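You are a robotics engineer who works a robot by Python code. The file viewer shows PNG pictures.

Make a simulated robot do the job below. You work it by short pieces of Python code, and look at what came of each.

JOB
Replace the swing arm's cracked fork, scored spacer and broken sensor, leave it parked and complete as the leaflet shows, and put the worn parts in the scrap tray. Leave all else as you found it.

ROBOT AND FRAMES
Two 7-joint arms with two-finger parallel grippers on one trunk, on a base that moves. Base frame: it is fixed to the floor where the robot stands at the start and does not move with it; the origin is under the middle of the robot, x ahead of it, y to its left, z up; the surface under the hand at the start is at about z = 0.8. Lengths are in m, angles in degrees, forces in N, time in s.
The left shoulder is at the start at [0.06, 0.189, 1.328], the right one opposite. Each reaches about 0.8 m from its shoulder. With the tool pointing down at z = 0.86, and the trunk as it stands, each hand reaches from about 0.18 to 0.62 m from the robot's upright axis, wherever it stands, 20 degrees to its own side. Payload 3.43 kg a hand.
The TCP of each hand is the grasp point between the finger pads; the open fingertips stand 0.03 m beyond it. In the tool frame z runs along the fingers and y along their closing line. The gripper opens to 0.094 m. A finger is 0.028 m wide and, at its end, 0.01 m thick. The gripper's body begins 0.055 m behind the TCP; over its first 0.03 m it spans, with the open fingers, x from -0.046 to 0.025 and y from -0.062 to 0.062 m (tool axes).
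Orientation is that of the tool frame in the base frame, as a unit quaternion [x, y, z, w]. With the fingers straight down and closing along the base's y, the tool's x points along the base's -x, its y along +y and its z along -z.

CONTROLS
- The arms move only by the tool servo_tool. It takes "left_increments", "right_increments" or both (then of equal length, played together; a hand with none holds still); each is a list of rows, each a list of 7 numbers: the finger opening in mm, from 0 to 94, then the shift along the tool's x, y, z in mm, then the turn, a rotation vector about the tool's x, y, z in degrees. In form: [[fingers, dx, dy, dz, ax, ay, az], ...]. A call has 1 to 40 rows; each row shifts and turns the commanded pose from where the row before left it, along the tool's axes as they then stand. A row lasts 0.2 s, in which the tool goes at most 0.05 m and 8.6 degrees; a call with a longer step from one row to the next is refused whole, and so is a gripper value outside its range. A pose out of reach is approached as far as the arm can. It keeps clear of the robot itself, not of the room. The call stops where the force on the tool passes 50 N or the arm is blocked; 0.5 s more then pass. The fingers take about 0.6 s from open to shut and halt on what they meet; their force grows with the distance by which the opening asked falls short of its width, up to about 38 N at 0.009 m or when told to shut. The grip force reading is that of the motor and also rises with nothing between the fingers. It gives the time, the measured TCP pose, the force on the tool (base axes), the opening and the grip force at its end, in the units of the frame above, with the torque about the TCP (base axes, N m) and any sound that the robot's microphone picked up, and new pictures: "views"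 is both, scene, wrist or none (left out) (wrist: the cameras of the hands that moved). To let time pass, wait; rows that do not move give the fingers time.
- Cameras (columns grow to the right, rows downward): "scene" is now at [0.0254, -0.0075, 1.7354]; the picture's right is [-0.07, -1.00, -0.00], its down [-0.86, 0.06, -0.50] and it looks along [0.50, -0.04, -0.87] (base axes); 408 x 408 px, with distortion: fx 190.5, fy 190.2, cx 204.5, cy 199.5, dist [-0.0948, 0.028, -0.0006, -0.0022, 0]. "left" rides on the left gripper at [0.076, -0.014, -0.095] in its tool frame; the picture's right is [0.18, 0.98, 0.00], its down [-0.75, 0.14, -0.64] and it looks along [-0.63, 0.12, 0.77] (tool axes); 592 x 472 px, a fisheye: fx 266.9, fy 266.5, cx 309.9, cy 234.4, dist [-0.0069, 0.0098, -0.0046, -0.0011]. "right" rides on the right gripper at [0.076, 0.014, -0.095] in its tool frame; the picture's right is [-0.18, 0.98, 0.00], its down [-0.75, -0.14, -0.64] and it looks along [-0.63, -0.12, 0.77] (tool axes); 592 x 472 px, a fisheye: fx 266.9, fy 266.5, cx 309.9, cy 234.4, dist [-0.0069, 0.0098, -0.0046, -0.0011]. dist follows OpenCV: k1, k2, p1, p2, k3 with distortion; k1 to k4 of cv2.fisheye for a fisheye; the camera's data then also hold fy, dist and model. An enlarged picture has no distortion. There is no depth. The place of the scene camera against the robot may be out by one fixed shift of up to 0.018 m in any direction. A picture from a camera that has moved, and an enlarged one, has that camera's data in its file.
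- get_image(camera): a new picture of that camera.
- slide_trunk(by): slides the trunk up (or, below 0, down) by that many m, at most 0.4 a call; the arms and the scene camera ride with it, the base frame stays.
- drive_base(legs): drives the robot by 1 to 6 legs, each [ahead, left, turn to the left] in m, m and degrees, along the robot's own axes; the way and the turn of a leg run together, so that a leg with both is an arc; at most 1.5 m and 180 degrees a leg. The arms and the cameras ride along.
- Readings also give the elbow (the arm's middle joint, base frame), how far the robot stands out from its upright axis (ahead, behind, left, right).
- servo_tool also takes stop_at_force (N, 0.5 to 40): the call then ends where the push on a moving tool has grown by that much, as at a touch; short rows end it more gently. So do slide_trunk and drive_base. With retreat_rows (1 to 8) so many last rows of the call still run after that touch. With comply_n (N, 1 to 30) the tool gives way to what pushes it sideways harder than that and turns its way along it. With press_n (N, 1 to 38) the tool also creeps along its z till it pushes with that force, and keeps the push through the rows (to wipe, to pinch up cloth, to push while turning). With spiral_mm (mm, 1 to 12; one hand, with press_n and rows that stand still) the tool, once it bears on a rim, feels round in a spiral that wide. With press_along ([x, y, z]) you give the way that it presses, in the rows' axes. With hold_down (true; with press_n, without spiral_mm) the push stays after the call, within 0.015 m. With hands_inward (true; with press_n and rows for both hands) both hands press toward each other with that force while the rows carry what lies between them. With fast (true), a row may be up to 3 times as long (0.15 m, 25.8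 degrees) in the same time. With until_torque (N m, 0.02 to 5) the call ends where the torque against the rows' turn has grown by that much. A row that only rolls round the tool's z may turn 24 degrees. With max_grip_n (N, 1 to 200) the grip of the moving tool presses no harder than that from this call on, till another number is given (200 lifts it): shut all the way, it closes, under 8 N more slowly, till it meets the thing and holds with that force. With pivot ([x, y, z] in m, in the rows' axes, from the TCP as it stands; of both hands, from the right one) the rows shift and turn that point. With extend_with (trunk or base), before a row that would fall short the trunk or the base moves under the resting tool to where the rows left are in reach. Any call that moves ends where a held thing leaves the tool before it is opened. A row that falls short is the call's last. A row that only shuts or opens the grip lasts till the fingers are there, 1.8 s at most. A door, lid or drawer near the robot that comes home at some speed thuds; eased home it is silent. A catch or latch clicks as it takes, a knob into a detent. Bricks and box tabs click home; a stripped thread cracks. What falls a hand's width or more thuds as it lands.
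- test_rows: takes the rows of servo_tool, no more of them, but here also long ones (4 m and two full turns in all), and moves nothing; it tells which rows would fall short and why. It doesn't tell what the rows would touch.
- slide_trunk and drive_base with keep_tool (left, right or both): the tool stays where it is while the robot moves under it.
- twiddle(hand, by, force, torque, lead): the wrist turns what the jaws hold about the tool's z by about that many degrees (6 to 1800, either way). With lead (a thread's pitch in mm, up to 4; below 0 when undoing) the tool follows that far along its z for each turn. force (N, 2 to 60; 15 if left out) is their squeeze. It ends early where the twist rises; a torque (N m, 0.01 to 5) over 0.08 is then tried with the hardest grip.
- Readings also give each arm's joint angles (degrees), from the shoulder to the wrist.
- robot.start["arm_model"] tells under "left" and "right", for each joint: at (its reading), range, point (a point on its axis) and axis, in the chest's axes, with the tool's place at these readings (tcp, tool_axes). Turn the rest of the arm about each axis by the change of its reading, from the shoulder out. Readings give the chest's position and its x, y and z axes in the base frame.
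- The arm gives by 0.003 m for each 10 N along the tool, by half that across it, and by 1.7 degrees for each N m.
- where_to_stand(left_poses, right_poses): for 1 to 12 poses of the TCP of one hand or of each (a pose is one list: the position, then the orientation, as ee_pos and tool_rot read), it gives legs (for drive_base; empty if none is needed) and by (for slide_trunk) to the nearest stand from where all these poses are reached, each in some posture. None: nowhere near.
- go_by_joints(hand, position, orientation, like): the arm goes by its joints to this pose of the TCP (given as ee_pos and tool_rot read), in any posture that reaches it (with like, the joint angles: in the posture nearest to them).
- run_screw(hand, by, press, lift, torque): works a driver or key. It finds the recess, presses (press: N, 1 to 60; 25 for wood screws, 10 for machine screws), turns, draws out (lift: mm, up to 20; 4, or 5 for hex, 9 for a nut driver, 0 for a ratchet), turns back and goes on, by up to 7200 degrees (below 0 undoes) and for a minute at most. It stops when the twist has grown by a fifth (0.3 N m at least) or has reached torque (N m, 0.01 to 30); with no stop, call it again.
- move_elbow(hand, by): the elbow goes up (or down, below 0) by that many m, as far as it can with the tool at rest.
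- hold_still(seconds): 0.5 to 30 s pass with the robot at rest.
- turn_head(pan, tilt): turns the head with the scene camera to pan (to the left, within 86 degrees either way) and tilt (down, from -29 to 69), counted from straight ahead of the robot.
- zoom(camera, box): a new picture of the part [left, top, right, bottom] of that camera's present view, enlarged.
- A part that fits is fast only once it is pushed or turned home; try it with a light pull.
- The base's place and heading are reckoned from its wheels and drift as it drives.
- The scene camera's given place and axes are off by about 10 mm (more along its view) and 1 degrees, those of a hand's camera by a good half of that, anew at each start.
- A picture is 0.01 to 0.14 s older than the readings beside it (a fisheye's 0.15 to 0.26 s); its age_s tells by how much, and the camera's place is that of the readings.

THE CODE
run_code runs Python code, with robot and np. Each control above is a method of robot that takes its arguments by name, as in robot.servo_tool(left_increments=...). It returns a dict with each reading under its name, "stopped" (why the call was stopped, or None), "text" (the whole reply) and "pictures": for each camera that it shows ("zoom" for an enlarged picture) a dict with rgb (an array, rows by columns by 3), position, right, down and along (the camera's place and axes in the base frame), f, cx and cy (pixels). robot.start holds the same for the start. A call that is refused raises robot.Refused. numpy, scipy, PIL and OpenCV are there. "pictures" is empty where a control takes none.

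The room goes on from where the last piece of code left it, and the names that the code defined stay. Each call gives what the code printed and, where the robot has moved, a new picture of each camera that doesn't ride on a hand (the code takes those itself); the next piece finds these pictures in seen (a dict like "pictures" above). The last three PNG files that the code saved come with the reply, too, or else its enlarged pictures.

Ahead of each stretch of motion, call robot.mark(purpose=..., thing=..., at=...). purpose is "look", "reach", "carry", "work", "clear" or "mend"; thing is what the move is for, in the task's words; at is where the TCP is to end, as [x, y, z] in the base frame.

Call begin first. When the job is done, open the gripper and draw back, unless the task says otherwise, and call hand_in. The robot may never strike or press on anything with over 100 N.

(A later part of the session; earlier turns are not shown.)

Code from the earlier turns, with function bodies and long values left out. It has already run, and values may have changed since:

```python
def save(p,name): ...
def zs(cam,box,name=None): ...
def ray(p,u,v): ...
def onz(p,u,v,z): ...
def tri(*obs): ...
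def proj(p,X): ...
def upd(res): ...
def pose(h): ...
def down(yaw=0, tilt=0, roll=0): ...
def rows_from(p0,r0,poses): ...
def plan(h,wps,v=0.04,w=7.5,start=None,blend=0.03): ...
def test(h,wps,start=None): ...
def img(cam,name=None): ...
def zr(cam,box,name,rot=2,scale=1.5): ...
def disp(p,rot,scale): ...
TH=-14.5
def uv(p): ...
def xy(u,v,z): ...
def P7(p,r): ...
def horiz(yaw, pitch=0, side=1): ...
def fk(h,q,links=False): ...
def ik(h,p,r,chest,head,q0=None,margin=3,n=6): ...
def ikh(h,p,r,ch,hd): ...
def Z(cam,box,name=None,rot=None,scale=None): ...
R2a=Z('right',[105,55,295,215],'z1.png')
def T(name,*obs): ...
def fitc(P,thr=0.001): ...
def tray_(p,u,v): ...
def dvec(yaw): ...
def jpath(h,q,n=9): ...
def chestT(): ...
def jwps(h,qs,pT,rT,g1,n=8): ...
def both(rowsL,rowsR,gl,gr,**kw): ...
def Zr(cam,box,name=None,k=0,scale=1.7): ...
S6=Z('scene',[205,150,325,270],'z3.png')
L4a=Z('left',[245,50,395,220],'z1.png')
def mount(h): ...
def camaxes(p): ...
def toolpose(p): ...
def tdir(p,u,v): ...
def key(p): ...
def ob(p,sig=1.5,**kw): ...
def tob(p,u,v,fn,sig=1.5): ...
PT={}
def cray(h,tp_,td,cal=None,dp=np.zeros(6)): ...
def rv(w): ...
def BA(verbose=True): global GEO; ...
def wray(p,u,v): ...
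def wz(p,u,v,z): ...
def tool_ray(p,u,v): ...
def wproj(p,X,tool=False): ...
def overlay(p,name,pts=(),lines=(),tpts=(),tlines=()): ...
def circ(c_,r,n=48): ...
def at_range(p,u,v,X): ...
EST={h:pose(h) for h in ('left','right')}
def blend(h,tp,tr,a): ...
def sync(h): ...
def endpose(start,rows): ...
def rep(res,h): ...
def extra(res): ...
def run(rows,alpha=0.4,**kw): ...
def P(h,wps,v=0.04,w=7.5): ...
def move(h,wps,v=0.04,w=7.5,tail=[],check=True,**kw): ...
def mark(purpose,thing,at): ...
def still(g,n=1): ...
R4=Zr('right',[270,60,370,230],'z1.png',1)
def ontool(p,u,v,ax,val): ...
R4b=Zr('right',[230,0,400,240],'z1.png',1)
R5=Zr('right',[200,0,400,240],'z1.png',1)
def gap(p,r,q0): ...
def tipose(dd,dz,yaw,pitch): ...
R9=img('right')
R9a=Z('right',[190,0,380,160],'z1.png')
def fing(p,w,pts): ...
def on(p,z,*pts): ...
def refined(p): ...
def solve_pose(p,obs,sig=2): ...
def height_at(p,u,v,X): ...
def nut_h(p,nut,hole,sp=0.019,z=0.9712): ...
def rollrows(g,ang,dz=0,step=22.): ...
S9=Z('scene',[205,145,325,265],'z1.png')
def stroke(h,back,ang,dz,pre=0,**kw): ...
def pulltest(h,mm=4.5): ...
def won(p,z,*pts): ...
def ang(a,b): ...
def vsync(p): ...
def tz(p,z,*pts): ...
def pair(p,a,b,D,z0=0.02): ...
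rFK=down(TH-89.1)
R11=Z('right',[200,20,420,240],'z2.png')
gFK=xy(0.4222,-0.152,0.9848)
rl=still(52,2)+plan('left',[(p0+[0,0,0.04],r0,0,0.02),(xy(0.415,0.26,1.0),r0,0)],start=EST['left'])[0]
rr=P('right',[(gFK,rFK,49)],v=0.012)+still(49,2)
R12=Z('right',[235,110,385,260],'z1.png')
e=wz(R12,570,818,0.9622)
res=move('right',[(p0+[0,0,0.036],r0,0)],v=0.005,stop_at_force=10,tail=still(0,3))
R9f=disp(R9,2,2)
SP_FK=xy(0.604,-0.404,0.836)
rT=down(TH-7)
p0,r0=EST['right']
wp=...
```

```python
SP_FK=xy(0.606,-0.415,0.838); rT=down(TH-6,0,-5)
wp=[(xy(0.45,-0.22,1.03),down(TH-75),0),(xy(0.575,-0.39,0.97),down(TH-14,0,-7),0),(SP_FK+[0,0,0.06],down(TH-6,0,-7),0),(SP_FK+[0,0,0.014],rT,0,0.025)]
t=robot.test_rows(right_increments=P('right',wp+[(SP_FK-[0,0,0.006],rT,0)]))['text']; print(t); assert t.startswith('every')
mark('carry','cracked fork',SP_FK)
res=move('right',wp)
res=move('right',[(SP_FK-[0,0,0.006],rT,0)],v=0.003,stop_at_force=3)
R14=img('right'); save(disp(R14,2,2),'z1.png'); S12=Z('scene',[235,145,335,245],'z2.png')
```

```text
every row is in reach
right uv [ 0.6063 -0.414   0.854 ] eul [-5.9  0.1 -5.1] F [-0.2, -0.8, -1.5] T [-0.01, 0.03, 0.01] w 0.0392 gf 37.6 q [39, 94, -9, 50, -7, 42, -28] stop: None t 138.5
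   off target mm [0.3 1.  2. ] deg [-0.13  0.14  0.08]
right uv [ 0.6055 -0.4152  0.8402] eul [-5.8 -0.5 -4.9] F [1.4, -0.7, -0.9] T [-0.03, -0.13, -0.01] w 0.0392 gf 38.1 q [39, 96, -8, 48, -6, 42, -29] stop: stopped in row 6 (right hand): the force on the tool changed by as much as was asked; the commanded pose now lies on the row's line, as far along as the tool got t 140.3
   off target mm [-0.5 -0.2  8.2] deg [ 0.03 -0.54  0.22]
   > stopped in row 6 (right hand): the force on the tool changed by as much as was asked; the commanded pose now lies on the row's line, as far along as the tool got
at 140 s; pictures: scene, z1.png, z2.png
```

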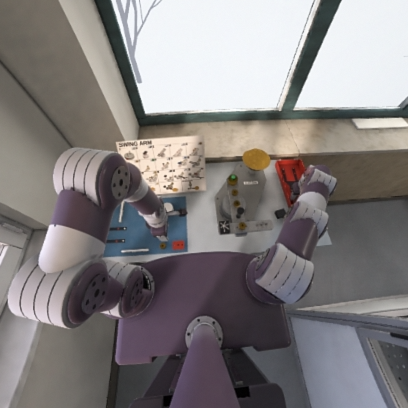

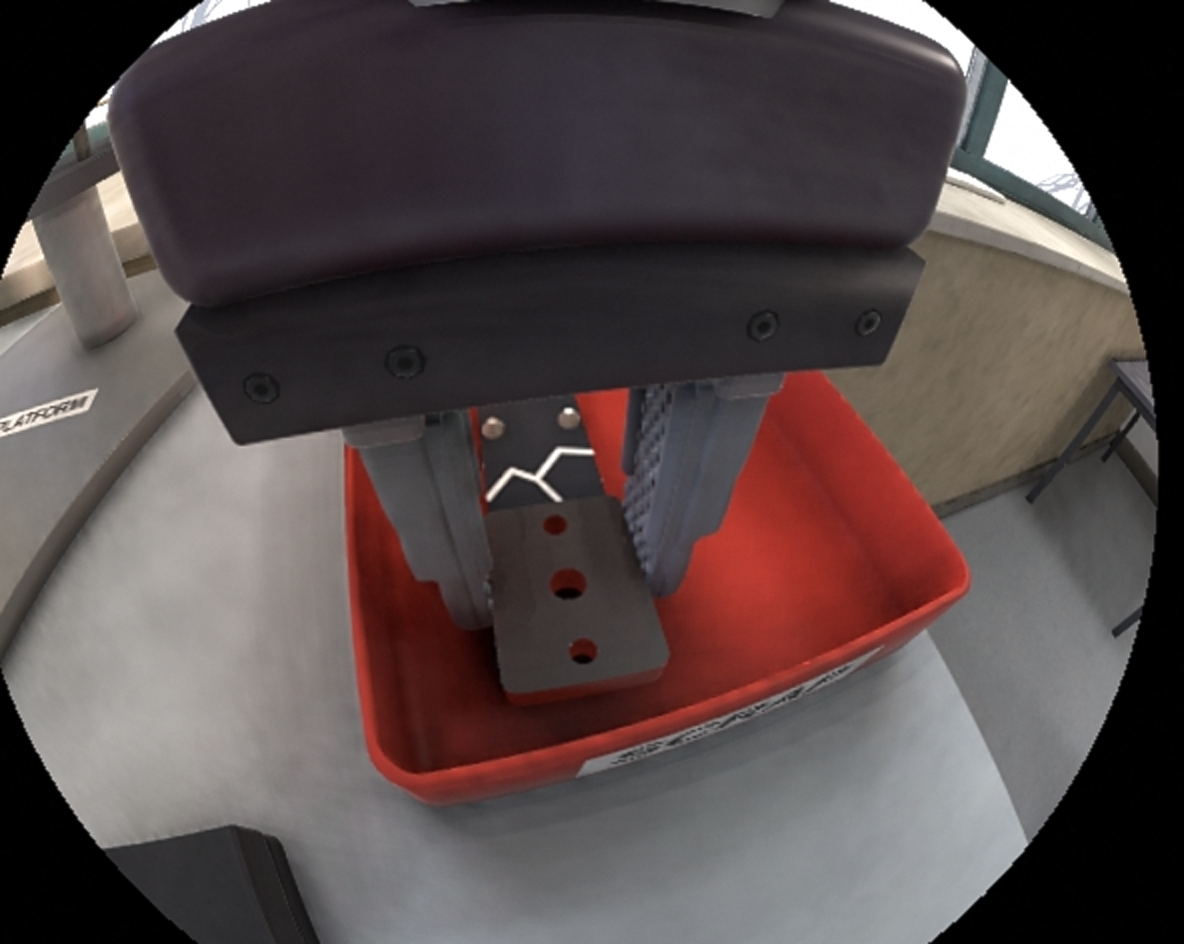

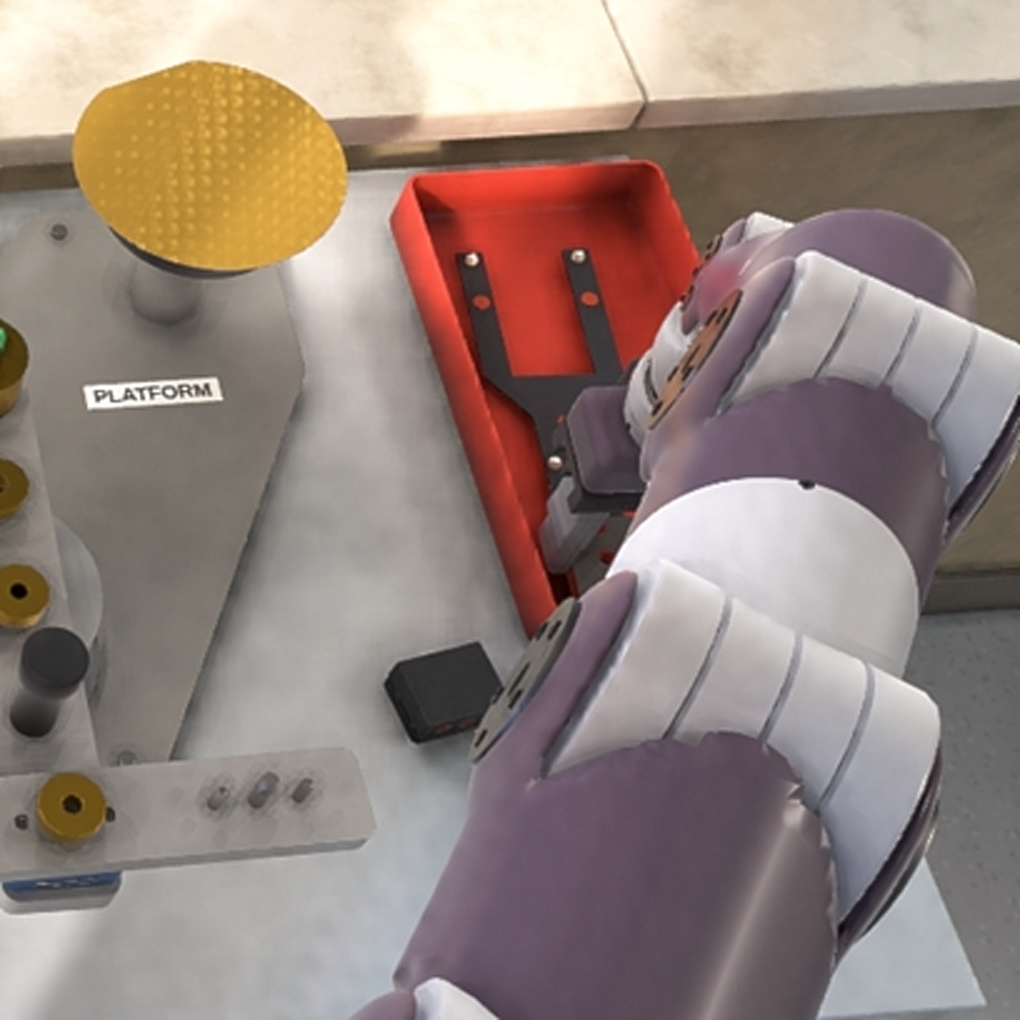

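```python
print('old sensor top',won(L4a,0.9788,(162,578),(360,448),(504,702),(288,875)))
print('new sensor top',won(R9a,0.826,(120,474),(246,416),(298,620),(159,694)))
p0,r0=EST['right']
mark('clear','cracked fork',p0+[0,0,0.06])
res=run({'right':still(50,1)})
OS=won(L4a,0.9788,(162,578),(360,448),(504,702),(288,875)).mean(0)+[-0.0012,0,0]; print(OS)
mark('reach','broken sensor',xy(*OS)+[0,0,0.012])
rOS=down(TH-89.1)
res=move('right',[(p0+xy(-0.005,0.004,0.06),down(TH-6,0,-6),52,0.025),(xy(0.53,-0.31,1.02),down(TH-30),62),(xy(0.44,-0.08,1.065),down(TH-80),62),(xy(OS[0],OS[1],1.04),rOS,62,0.03)],v=0.045,tail=still(62,2))
R15=Z('right',[200,20,420,240],'z1.png'); S13=Z('scene',[255,150,335,230],'z2.png')
```

```text
old sensor top [[ 0.4443  0.0355  0.9788]
 [ 0.4445 -0.0024  0.9788]
 [ 0.3965 -0.0031  0.9788]
 [ 0.3958  0.0353  0.9788]]
new sensor top [[ 0.5493 -0.3287  0.826 ]
 [ 0.5113 -0.3356  0.826 ]
 [ 0.5024 -0.2882  0.826 ]
 [ 0.5405 -0.2809  0.826 ]]
right uv [ 0.6056 -0.4152  0.8421] eul [-5.8  0.1 -4.8] F [0.3, -0.2, 0.4] T [0.01, 0.02, -0.01] w 0.0502 gf 0.2 q [39, 96, -9, 48, -6, 42, -29] stop: None t 141.7
   off target mm [0.2 0.1 1.9] deg [ 0.19  0.59 -0.01]
[0.4191 0.0163 0.9788]
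right uv [0.4228 0.0193 1.0394] eul [-89.1   0.   -0.4] F [0.7, 0.0, -0.8] T [0.0, 0.02, 0.0] w 0.0621 gf 0.1 q [-19, 23, 16, 136, 2, 5, 106] stop: None t 146.6
   off target mm [ 3.7  3.  -0.6] deg [0.03 0.41 0.04]
at 147 s; pictures: scene, z1.png, z2.png
```

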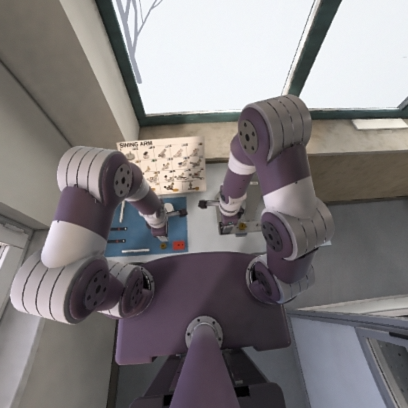

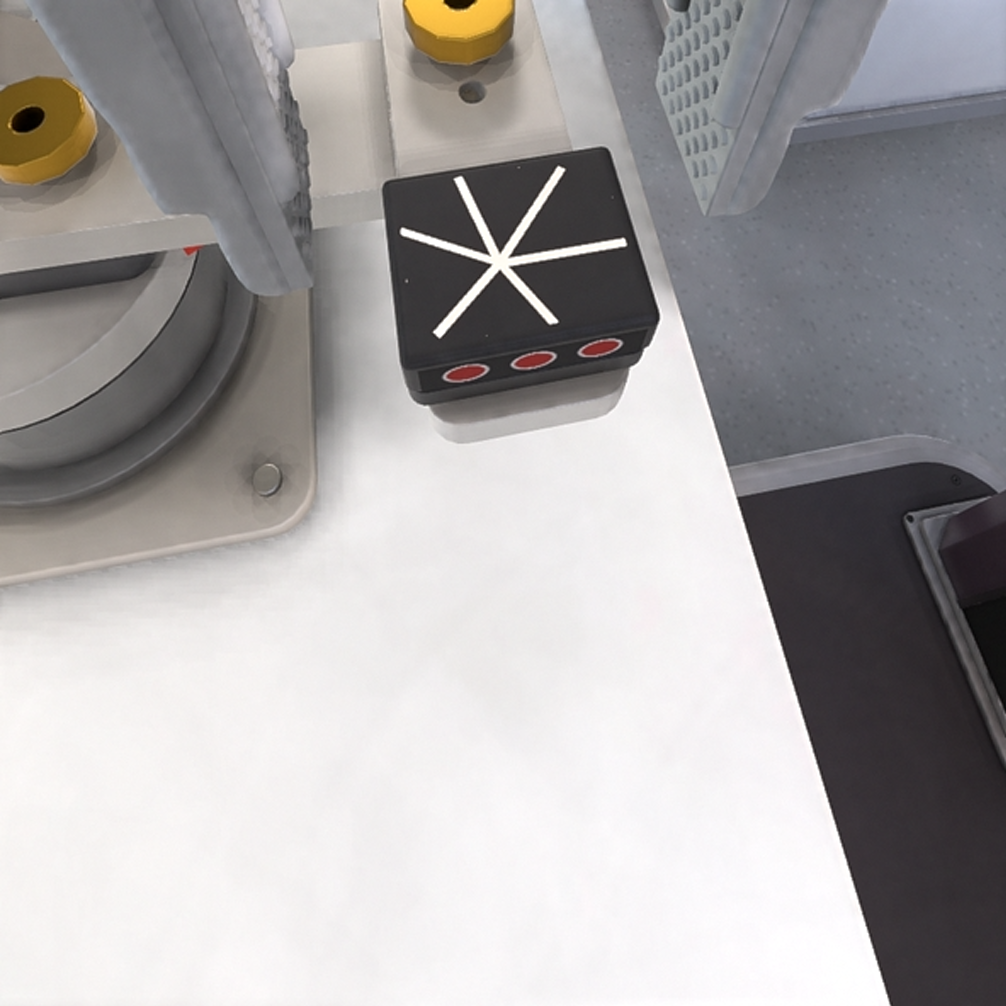

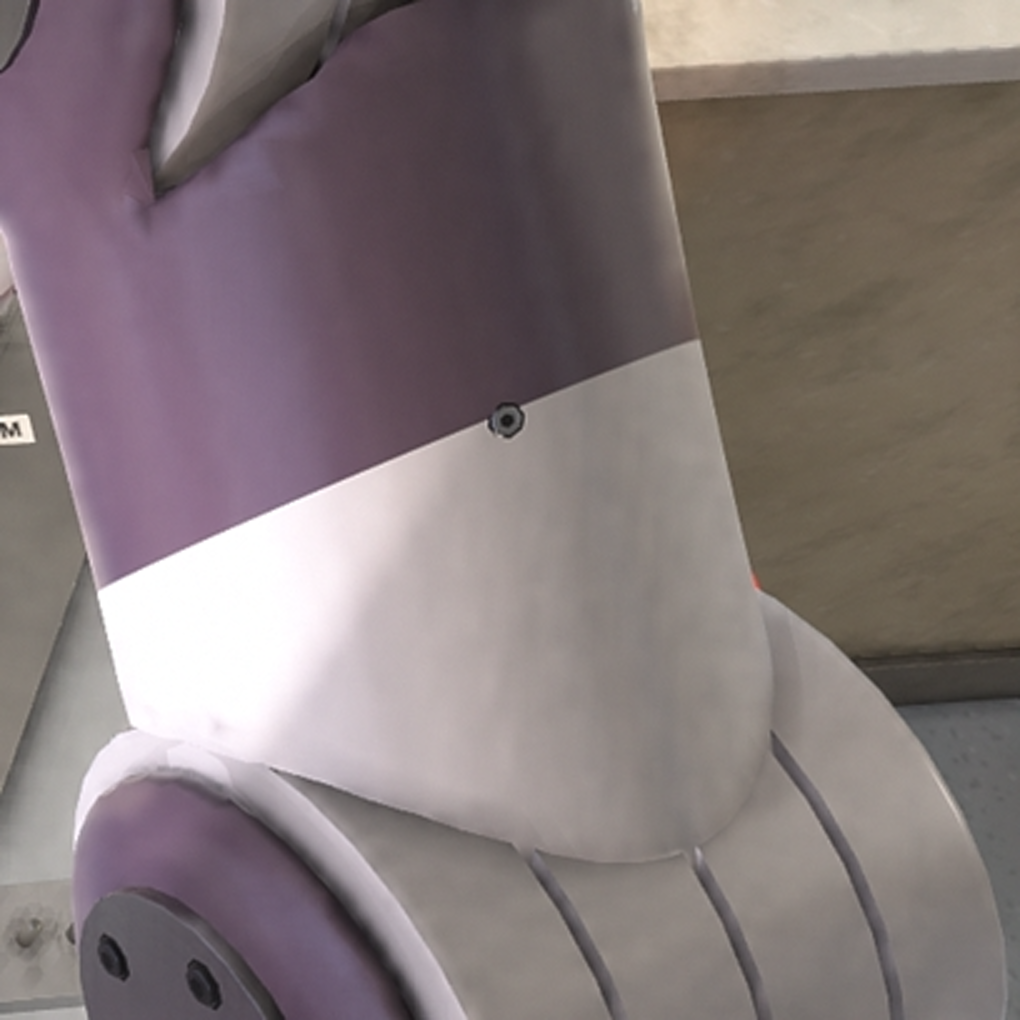

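```python
ob(R15,nut2=(28,119),barL=(472,92),bolt5=(266,479)); BA(verbose=('barL',))
os4=won(R15,0.9785,(383,183),(608,146),(660,317),(402,370)); print(os4,os4.mean(0),ang(os4[1],os4[0]),ang(os4[2],os4[3]),'star',won(R15,0.9788,(502,262)))
print('rings',[height_at(R15,u,v,xy(*os4[2:].mean(0))) for u,v in [(533,361)]])
OS=os4.mean(0); vsync(R15)
gOS=xy(OS[0],OS[1],0.993)
res=move('right',[(gOS+[0,0,0.022],rOS,58),(gOS,rOS,57)],v=0.014,tail=still(57,1)+still(0,2))
R16=Z('right',[235,110,385,260],'z1.png'); print(uv(toolpose(R16)[0]))
```

```text
left [ 2.   6.3 -3.7] [-0.37 -0.29 -0.45] +- [0.4 0.2 0.6] [0.07 0.1  0.12]
right [-3.1 -1.4 -5. ] [-0.08 -0.02 -0.18] +- [0.4 0.3 0.6] [0.09 0.1  0.09]
scene [ -4.6 -11.5 -35.1] [-0.83  0.61  0.19] +- [3.3 3.3 2.9] [0.2  0.22 0.15]
geo [ 13.7  29.5  24.3  21.7 -64.5   1. ]
res 0.45 tool res [1.4 0.4 1.5 2.3 1.3 0.9 0.7 0.2 0.3 0.4 0.3 0.4 0.7 0.2 0.7 0.8 0.5 0.3]
outliers []
barL [ 0.421  -0.0394  0.9523] [0.4 0.6 1.4]
[[ 0.4447 -0.0009  0.9785]
 [ 0.3961 -0.0021  0.9785]
 [ 0.3955  0.0359  0.9785]
 [ 0.4442  0.0377  0.9785]] [0.4201 0.0177 0.9785] 1.4339263486491542 2.153652806332685 star [[0.423  0.0204 0.9788]]
rings [array([0.4196, 0.0369, 0.9688])]
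right uv [0.4194 0.0166 0.9945] eul [-89.5  -0.2   0. ] F [-0.4, -1.0, 2.7] T [-0.03, -0.02, 0.0] w 0.0491 gf 38.1 q [-19, 28, 22, 133, 3, -3, 105] stop: None t 148.8
   off target mm [-0.7 -1.   1.5] deg [-0.16 -0.02 -0.37]
[0.42   0.0163 0.9942]
at 149 s; pictures: scene, z1.png
```

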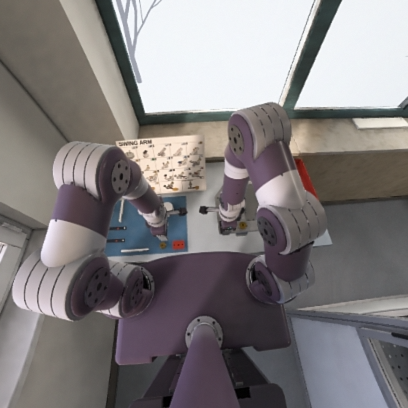

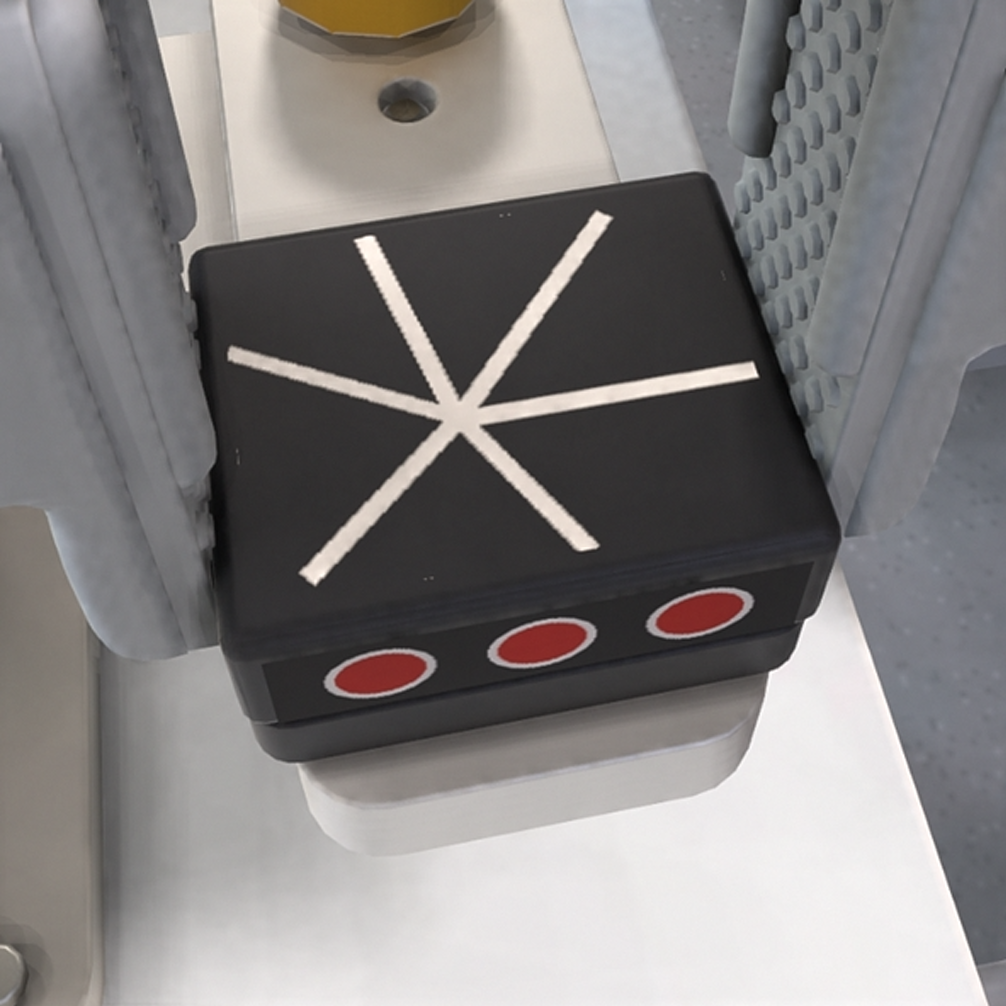

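```python
OS_PICK=(toolpose(R16)[0],EST['right'][1])
SP_OS=xy(0.592,-0.485,0.85)
mark('carry','broken sensor',SP_OS)
p0,r0=EST['right']
res=move('right',[(p0+[0,0,0.03],r0,0)],v=0.005,stop_at_force=22,tail=still(0,3)); print(res.get('right_mean force'))
R17=Z('right',[235,70,385,260],'z1.png')
```

```text
right uv [0.4186 0.017  1.024 ] eul [-89.5  -0.1  -0.1] F [0.6, 0.3, -0.9] T [-0.04, -0.02, 0.01] w 0.0491 gf 38.2 q [-18, 27, 13, 139, 5, 0, 103] stop: None t 151.2
   off target mm [-1.3 -0.2  0.4] deg [-0.03  0.08 -0.22]
   > heard: pop
[0.02, 0.35, -0.36]
at 151 s; pictures: scene, z1.png
```

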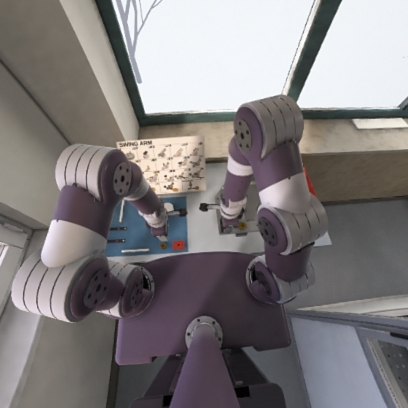

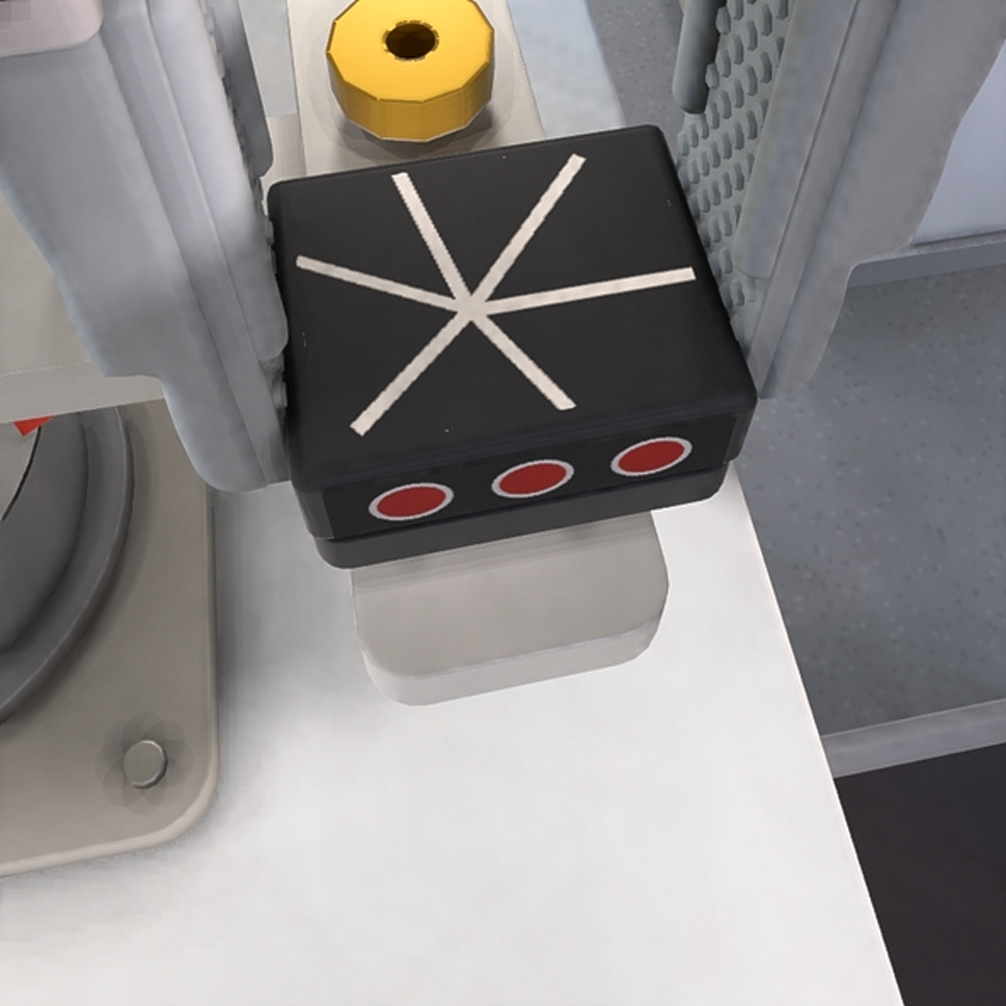

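```python
SP_OS=xy(0.603,-0.472,0.853); rT=down(TH-90,10,10)
p0,r0=EST['right']
wpR=[(xy(0.425,-0.02,1.06),r0,0,0.03),(xy(0.47,-0.25,1.055),down(TH-90),0),(xy(0.585,-0.455,0.95),down(TH-90,11,11),0),(SP_OS+[0,0,0.014],rT,0,0.03)]
t=robot.test_rows(right_increments=P('right',wpR+[(SP_OS-[0,0,0.008],rT,0)]))['text']; print(t); assert t.startswith('every')
MN=PT['midnut'].copy()
rr=P('right',wpR)
rl=P('left',[(xy(0.42,0.22,1.06),down(TH+50),52),(xy(0.42,0.02,1.06),down(TH-35),48),(MN+[0,0,0.055],down(TH-75),46)],w=8.2)+still(46,2)
print(len(rr),len(rl)); n=max(len(rr),len(rl))
t=robot.test_rows(left_increments=rl+still(46,n-len(rl)),right_increments=rr+still(0,n-len(rr)))['text']; print(t); assert t.startswith('every')
res=run({'left':rl,'right':rr})
res=move('right',[(SP_OS-[0,0,0.008],rT,0)],v=0.003,stop_at_force=3)
R18=img('right'); save(disp(R18,2,2),'z1.png'); L21=Z('left',[200,20,420,240],'z2.png'); L21b=Z('left',[255,105,365,215],'z3.png')
```

```text
every row is in reach
18 24
every row is in reach
left uv [ 0.4235 -0.0591  1.0231] eul [-74.9  -0.1   0.2] F [0.3, 0.1, 0.5] T [-0.01, -0.01, 0.01] w 0.0468 gf 0.1 q [-59, 33, 36, 74, 0, 37, -16] stop: None t 157.2
   off target mm [ 2.5 -0.5 -0.2] deg [-0.02 -0.26  0.15]
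right uv [ 0.6031 -0.4739  0.87  ] eul [-90.1 -10.3  10.3] F [-0.1, -0.1, -0.9] T [0.01, 0.0, 0.01] w 0.049 gf 37.8 q [45, 90, -4, 50, 0, 29, 44] stop: None t 157.2
   off target mm [ 0.1 -1.9  3. ] deg [-0.27 -0.26 -0.05]
right uv [ 0.6051 -0.472   0.8517] eul [-90.1 -10.1  10. ] F [-0.2, 0.3, 0.2] T [0.0, 0.0, 0.01] w 0.049 gf 37.8 q [45, 94, -4, 47, 0, 29, 44] stop: stopped in row 8 (right hand): the force on the tool changed by as much as was asked; the commanded pose now lies on the row's line, as far along as the tool got t 159.3
   off target mm [ 2.1 -0.   6.7] deg [-0.06  0.01 -0.06]
   > stopped in row 8 (right hand): the force on the tool changed by as much as was asked; the commanded pose now lies on the row's line, as far along as the tool got
at 159 s; pictures: scene, z1.png, z2.png, z3.png
```

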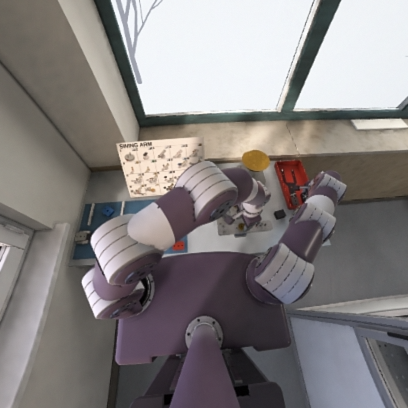

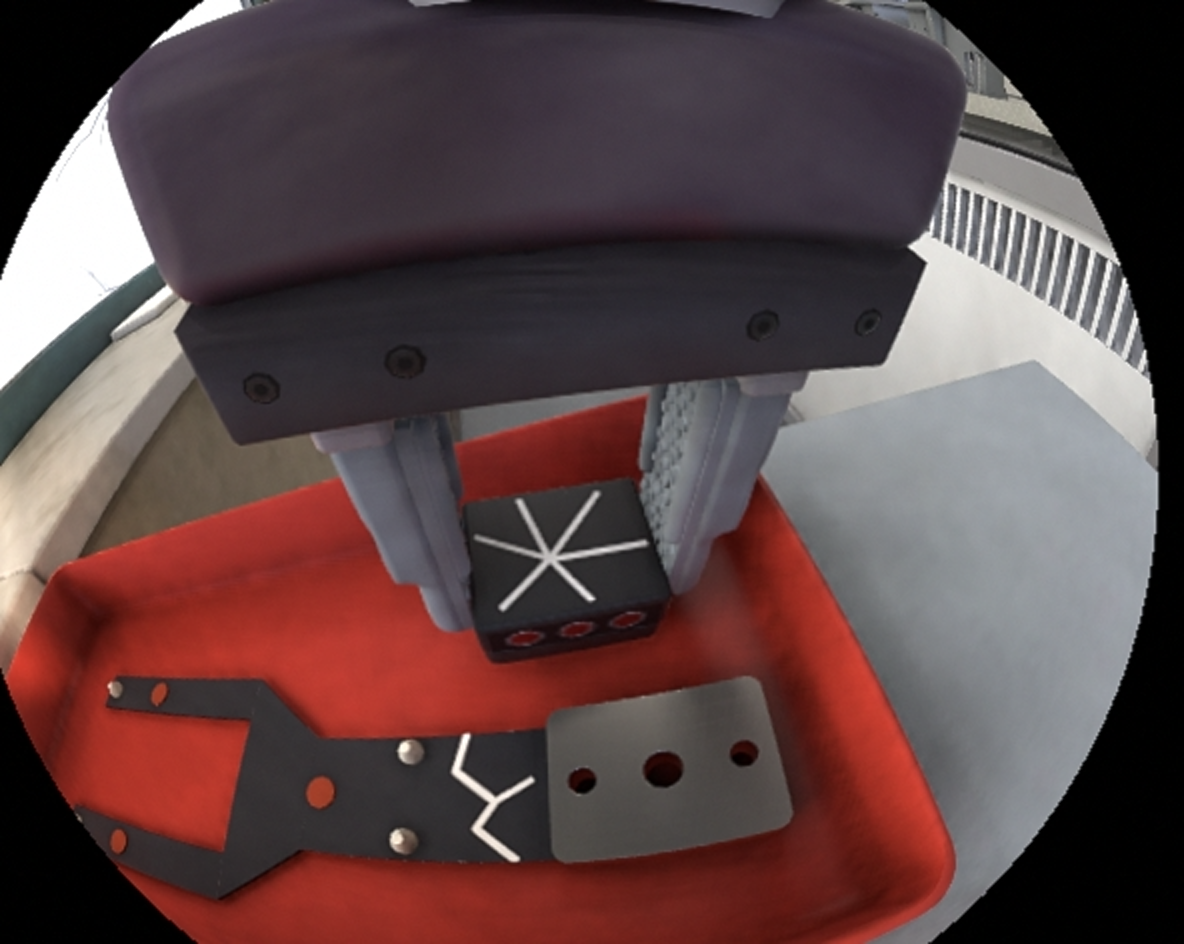

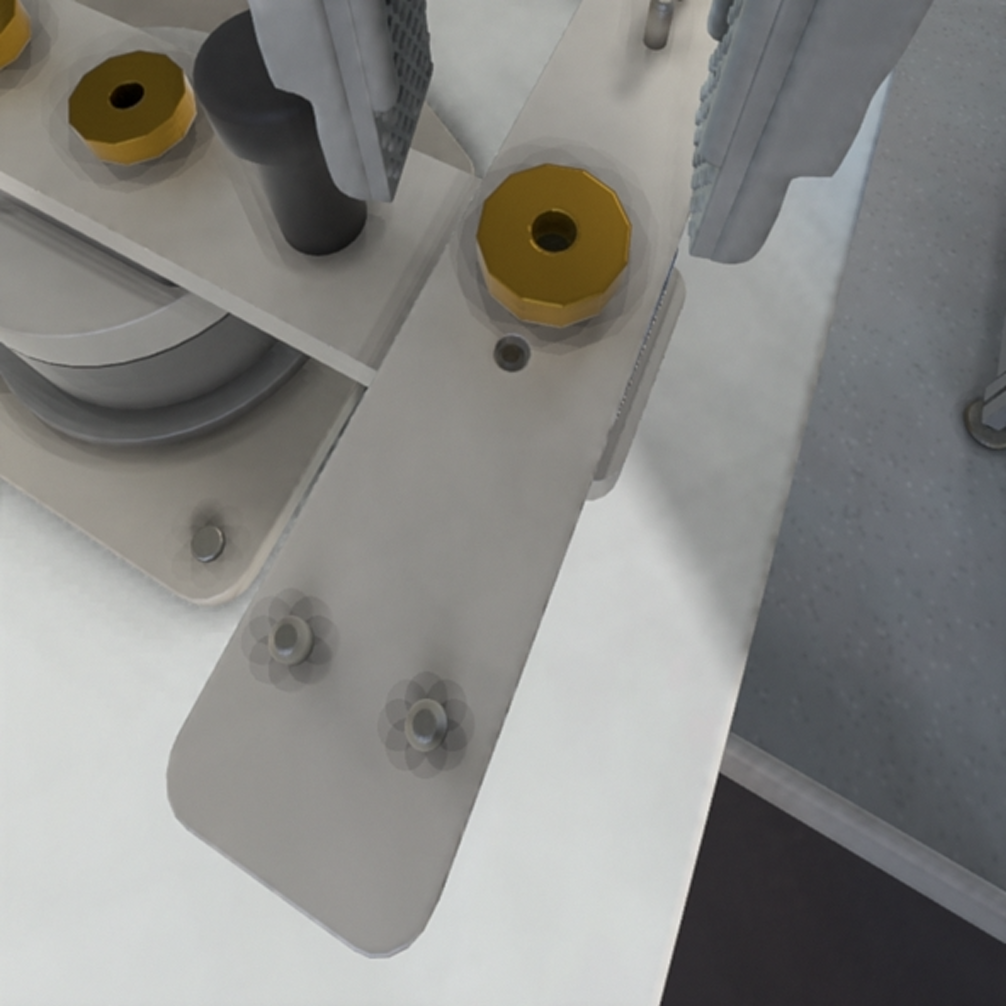

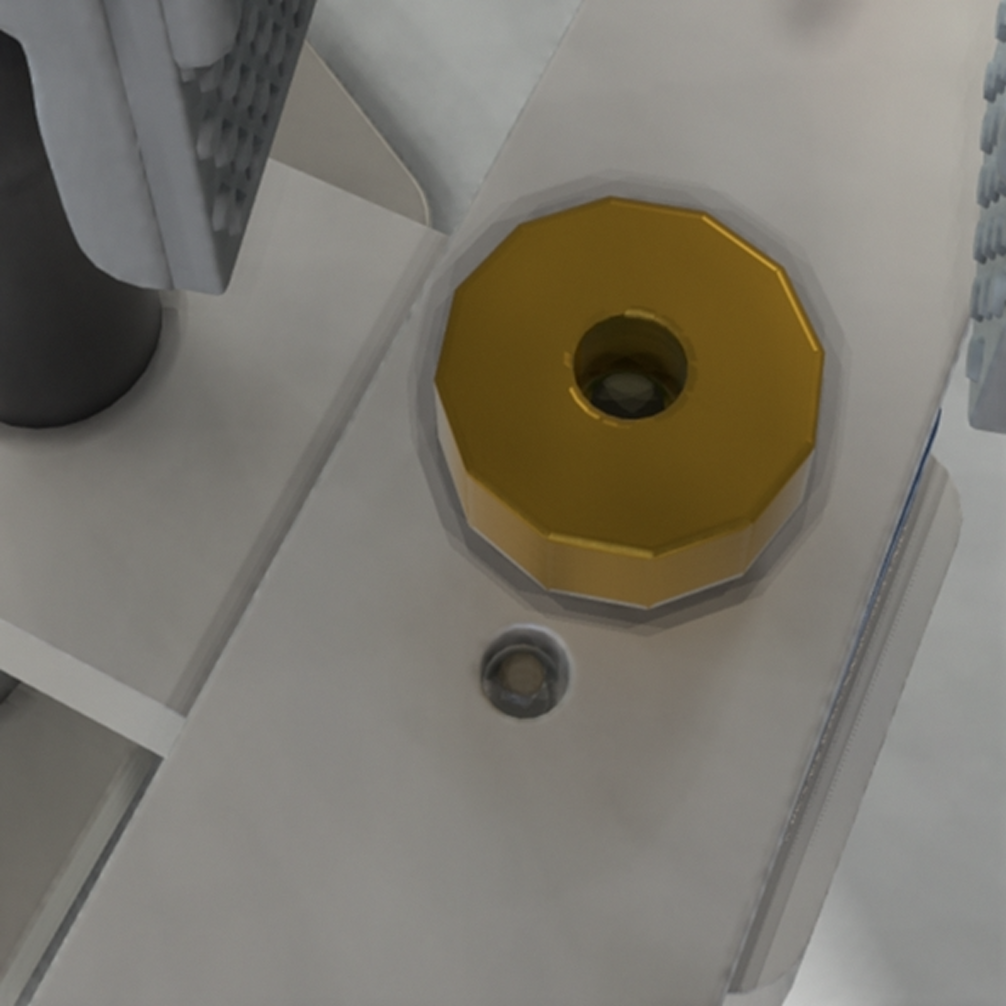

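```python
ob(L21,nut2=(127,95),barL=(512,353),bolt5=(208,541),midnut=(553,230)); ob(L21b,2,barL=(525,672),midnut=(631,366))
BA(verbose=('barL','mid','nut2'))
mn=won(L21b,PT['midnut'][2],(611,197),(707,213),(779,267),(824,351),(814,446),(754,522),(655,556),(548,538),(467,472),(435,381),(455,292),(520,224))
a_=np.degrees(np.arctan2(*(mn[:,:2]-mn[:,:2].mean(0)).T[::-1])); va=np.degrees(np.angle(np.exp(1j*np.radians(a_*12)).mean()))/12
print(fitc(mn[:,:2]),va,'sensor pins',won(L21,0.959,(286,638),(424,723)))
MN=PT['midnut'].copy(); gMN=MN+[0,0,0.0185]; yaw0=va+15-120; print(yaw0)
vsync(L21)
mark('clear','broken sensor',xy(0.48,-0.33,1.05))
p0,r0=EST['right']
rr=still(59,2)+P('right',[(p0+r0.apply([0,0,-0.06]),r0,0,0.025),(xy(0.47,-0.32,1.05),down(TH-90),0)])
for w_ in rr: w_[0]=59
res=run({'right':rr})
mark('reach','middle nut',gMN)
res=move('left',[(gMN+[0,0,0.016],down(TH+yaw0),40),(gMN,down(TH+yaw0),38)],v=0.012,tail=still(38,2))
L22=Z('left',[240,110,380,250]); overlay(L22,'z1.png',tpts=[(0,0,0.0185)],tlines=[circ((0,0,0.0185),0.015)]); print(uv(toolpose(L22)[0]))
R19=img('right'); save(disp(R19,2,2),'z2.png')
```

```text
left [ 1.9  6.3 -3.7] [-0.36 -0.28 -0.46] +- [0.4 0.2 0.6] [0.07 0.1  0.12]
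right [-3.1 -1.4 -5.1] [-0.09 -0.02 -0.16] +- [0.4 0.3 0.6] [0.08 0.1  0.09]
scene [ -4.5 -11.7 -35.1] [-0.84  0.6   0.19] +- [3.3 3.3 2.9] [0.2  0.22 0.15]
geo [ 13.7  29.5  24.4  21.6 -64.6   1. ]
res 0.46 tool res [1.4 0.4 1.5 2.3 1.3 0.9 0.7 0.2 0.4 0.4 0.3 0.3 0.7 0.2 0.7 0.8 0.5 0.3]
outliers []
barL [ 0.4208 -0.0392  0.9524] [0.3 0.6 1.3]
midnut [ 0.4211 -0.0586  0.9684] [0.2 0.3 0.7]
nut2 [ 0.5406 -0.0587  0.9397] [0.6 0.6 1. ]
(array([ 0.4212, -0.0585,  0.015 ]), np.float64(3.258092073644622e-05)) 0.5037284184806013 sensor pins [[0.432  0.0171 0.959 ]
 [0.408  0.0166 0.959 ]]
-104.4962715815194
right uv [ 0.4686 -0.3193  1.051 ] eul [-89.8   0.    0. ] F [-0.5, 0.0, 0.2] T [-0.02, -0.01, 0.02] w 0.059 gf 0.2 q [43, 35, 10, 109, 0, 26, 47] stop: None t 162.4
   off target mm [-1.4  0.7  1. ] deg [ 0.   -0.    0.21]
left uv [ 0.4217 -0.0578  0.9859] eul [-104.6    0.2    0.1] F [0.0, -0.1, 0.6] T [0.02, -0.04, 0.0] w 0.0383 gf 0.0 q [-59, 38, 37, 72, 0, 33, -46] stop: None t 164.3
   off target mm [ 0.6  0.8 -1. ] deg [ 0.16 -0.16 -0.08]
[ 0.421  -0.0579  0.9856]
at 164 s; pictures: scene, z1.png, z2.png
```

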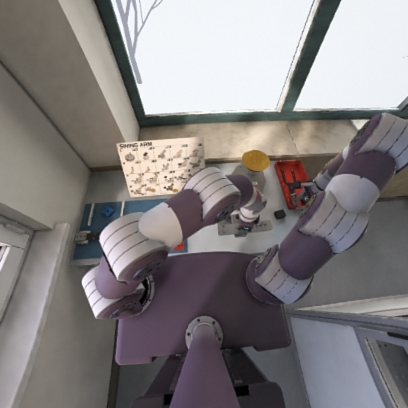

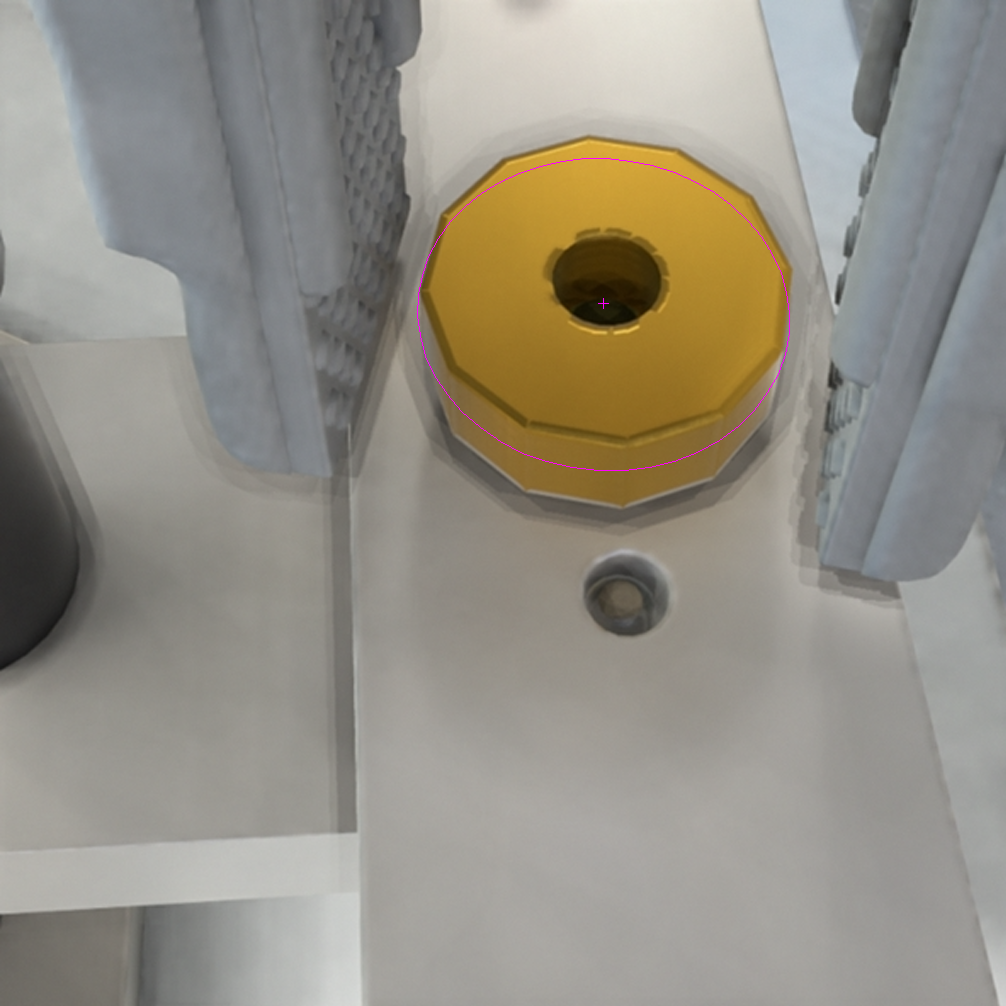

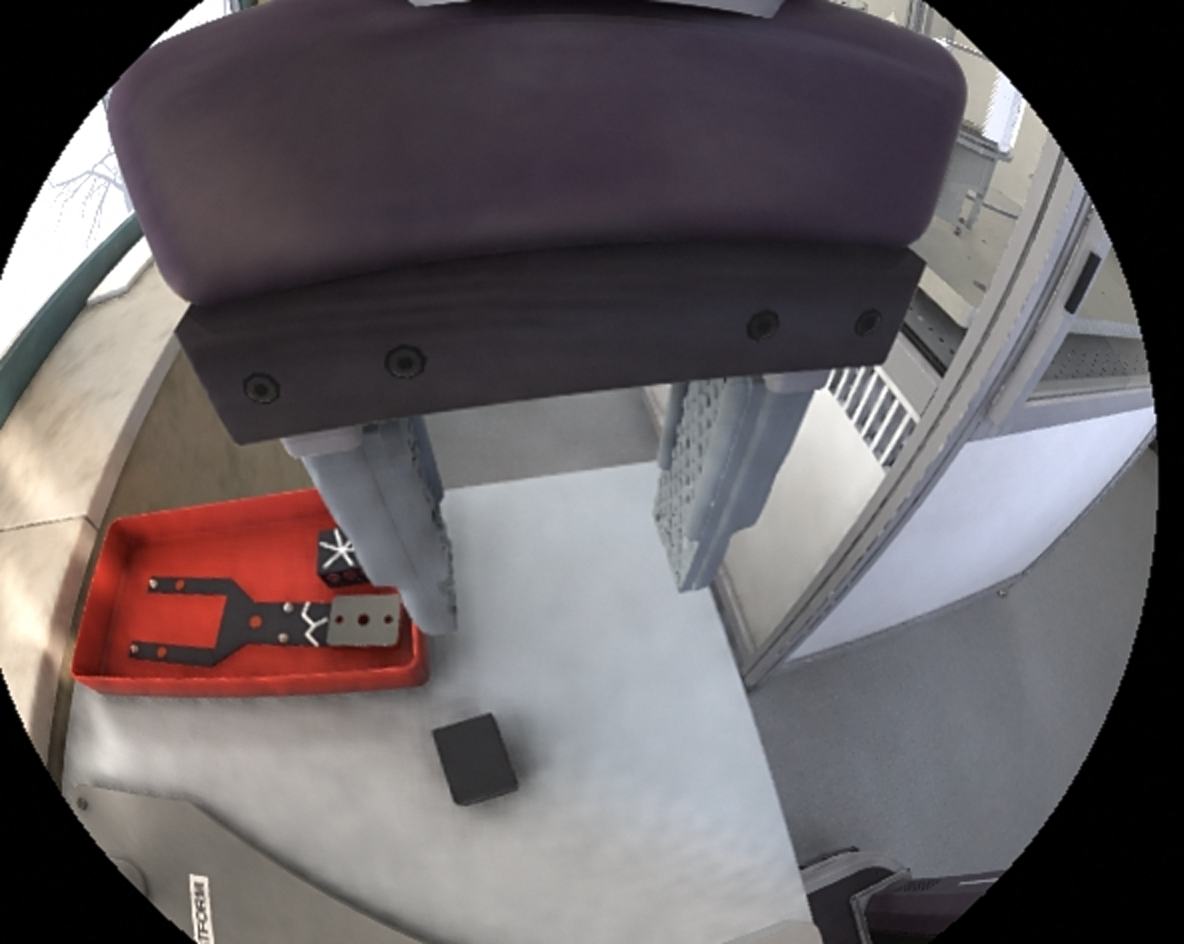

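```python
print(tz(L22,0.0172,(607,281)))
mark('work','middle nut',gMN)
res=run({'left':[[35,-1.3,-0.2,-0.8,0,0,0]]+still(35,1)+still(0,1)},max_grip_n=200)
res=run({'left':[[0,0,0,0,0,0,-5]]*2+[[0,0,0,0,0,0,-7]]*4},until_torque=0.9)
L23=Z('left',[200,20,420,240],'z1.png')
```

```text
[[-1.397  -0.0397 17.2   ]]
left uv [ 0.4197 -0.0603  0.9868] eul [-104.6    0.3    0. ] F [0.8, 0.8, -0.1] T [0.01, 0.03, -0.01] w 0.0279 gf 37.8 q [-59, 38, 37, 71, 0, 34, -46] stop: None t 165.3
   off target mm [-1.1 -0.9 -0.5] deg [ 0.18 -0.02 -0.05]
left uv [ 0.4213 -0.0594  0.9875] eul [-66.5   0.1   0.1] F [-0.6, -0.4, -2.7] T [-0.03, -0.06, -0.06] w 0.0279 gf 37.8 q [-59, 38, 37, 71, 0, 34, -8] stop: None t 167.4
   off target mm [0.9 0.4 0.4] deg [-0.03  0.02  0.06]
at 167 s; pictures: scene, z1.png
```

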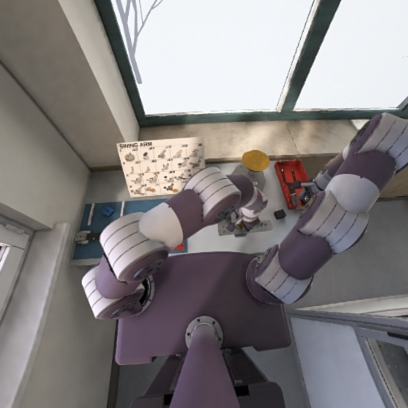

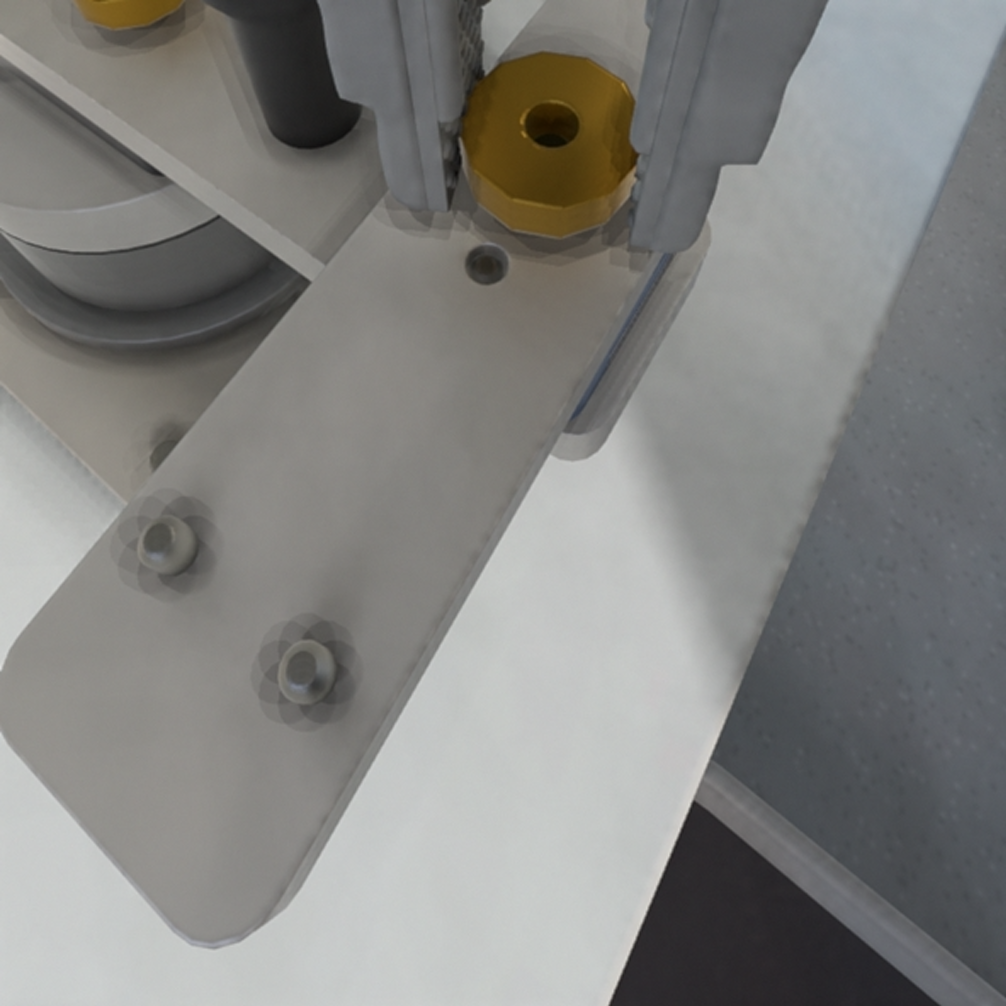

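```python
res=run({'left':rollrows(0,-175,-0.2)})
for i in range(4):
    res=run({'left':still(37,1)+rollrows(37,330)+still(0,1)+rollrows(0,-330,-1.15)})
    if res['stopped']: break
free,res=pulltest('left'); print(free)
L24=Z('left',[200,20,420,240],'z1.png')
```

```text
left uv [ 0.4197 -0.0589  0.9865] eul [108.8  -0.2  -0.1] F [-0.5, 3.7, -0.1] T [0.0, 0.25, -0.04] w 0.0271 gf 37.7 q [-59, 39, 36, 72, 0, 34, 168] stop: None t 169.6
   off target mm [-1.   0.8 -1. ] deg [0.13 0.05 0.32]
left uv [ 0.4214 -0.06    0.9894] eul [108.6  -0.2  -0. ] F [-2.1, 1.5, -0.4] T [0.04, 0.23, -0.04] w 0.0287 gf 37.8 q [-59, 39, 34, 73, 0, 33, 167] stop: None t 177.6
   off target mm [ 1.1 -0.6  1.2] deg [-0.02  0.09  0.03]
left uv [ 0.4212 -0.0599  0.992 ] eul [108.6  -0.2  -0.2] F [1.0, 0.5, 2.7] T [-0.01, 0.17, 0.02] w 0.0287 gf 37.6 q [-59, 38, 34, 74, 0, 34, 168] stop: None t 186.1
   off target mm [ 0.5 -0.3  2.2] deg [ 0.03 -0.1   0.02]
left uv [ 0.4212 -0.0603  0.9917] eul [108.6  -0.2  -0.1] F [0.2, 0.3, -3.5] T [-0.01, 0.07, 0.02] w 0.0268 gf 38.0 q [-59, 39, 32, 75, 0, 33, 168] stop: None t 194.1
   off target mm [ 0.3 -0.5 -0.2] deg [0.07 0.04 0.01]
left uv [ 0.4197 -0.0593  0.992 ] eul [108.8  -0.2  -0.1] F [-0.4, 0.8, -0.1] T [-0.01, -0.01, 0.02] w 0.0288 gf 38.2 q [-59, 39, 32, 76, 0, 33, 168] stop: None t 202.2
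   off target mm [-1.3  0.7 -0.9] deg [0.04 0.02 0.17]
left uv [ 0.422  -0.0604  0.9981] eul [108.6  -0.1  -0.2] F [0.0, -0.9, -0.2] T [-0.02, -0.04, 0.01] w 0.0288 gf 38.0 q [-59, 39, 31, 76, 0, 34, 167] stop: None t 203.3
   off target mm [ 1.4 -0.7  1. ] deg [-0.08 -0.19 -0.15]
True
at 203 s; pictures: scene, z1.png
```

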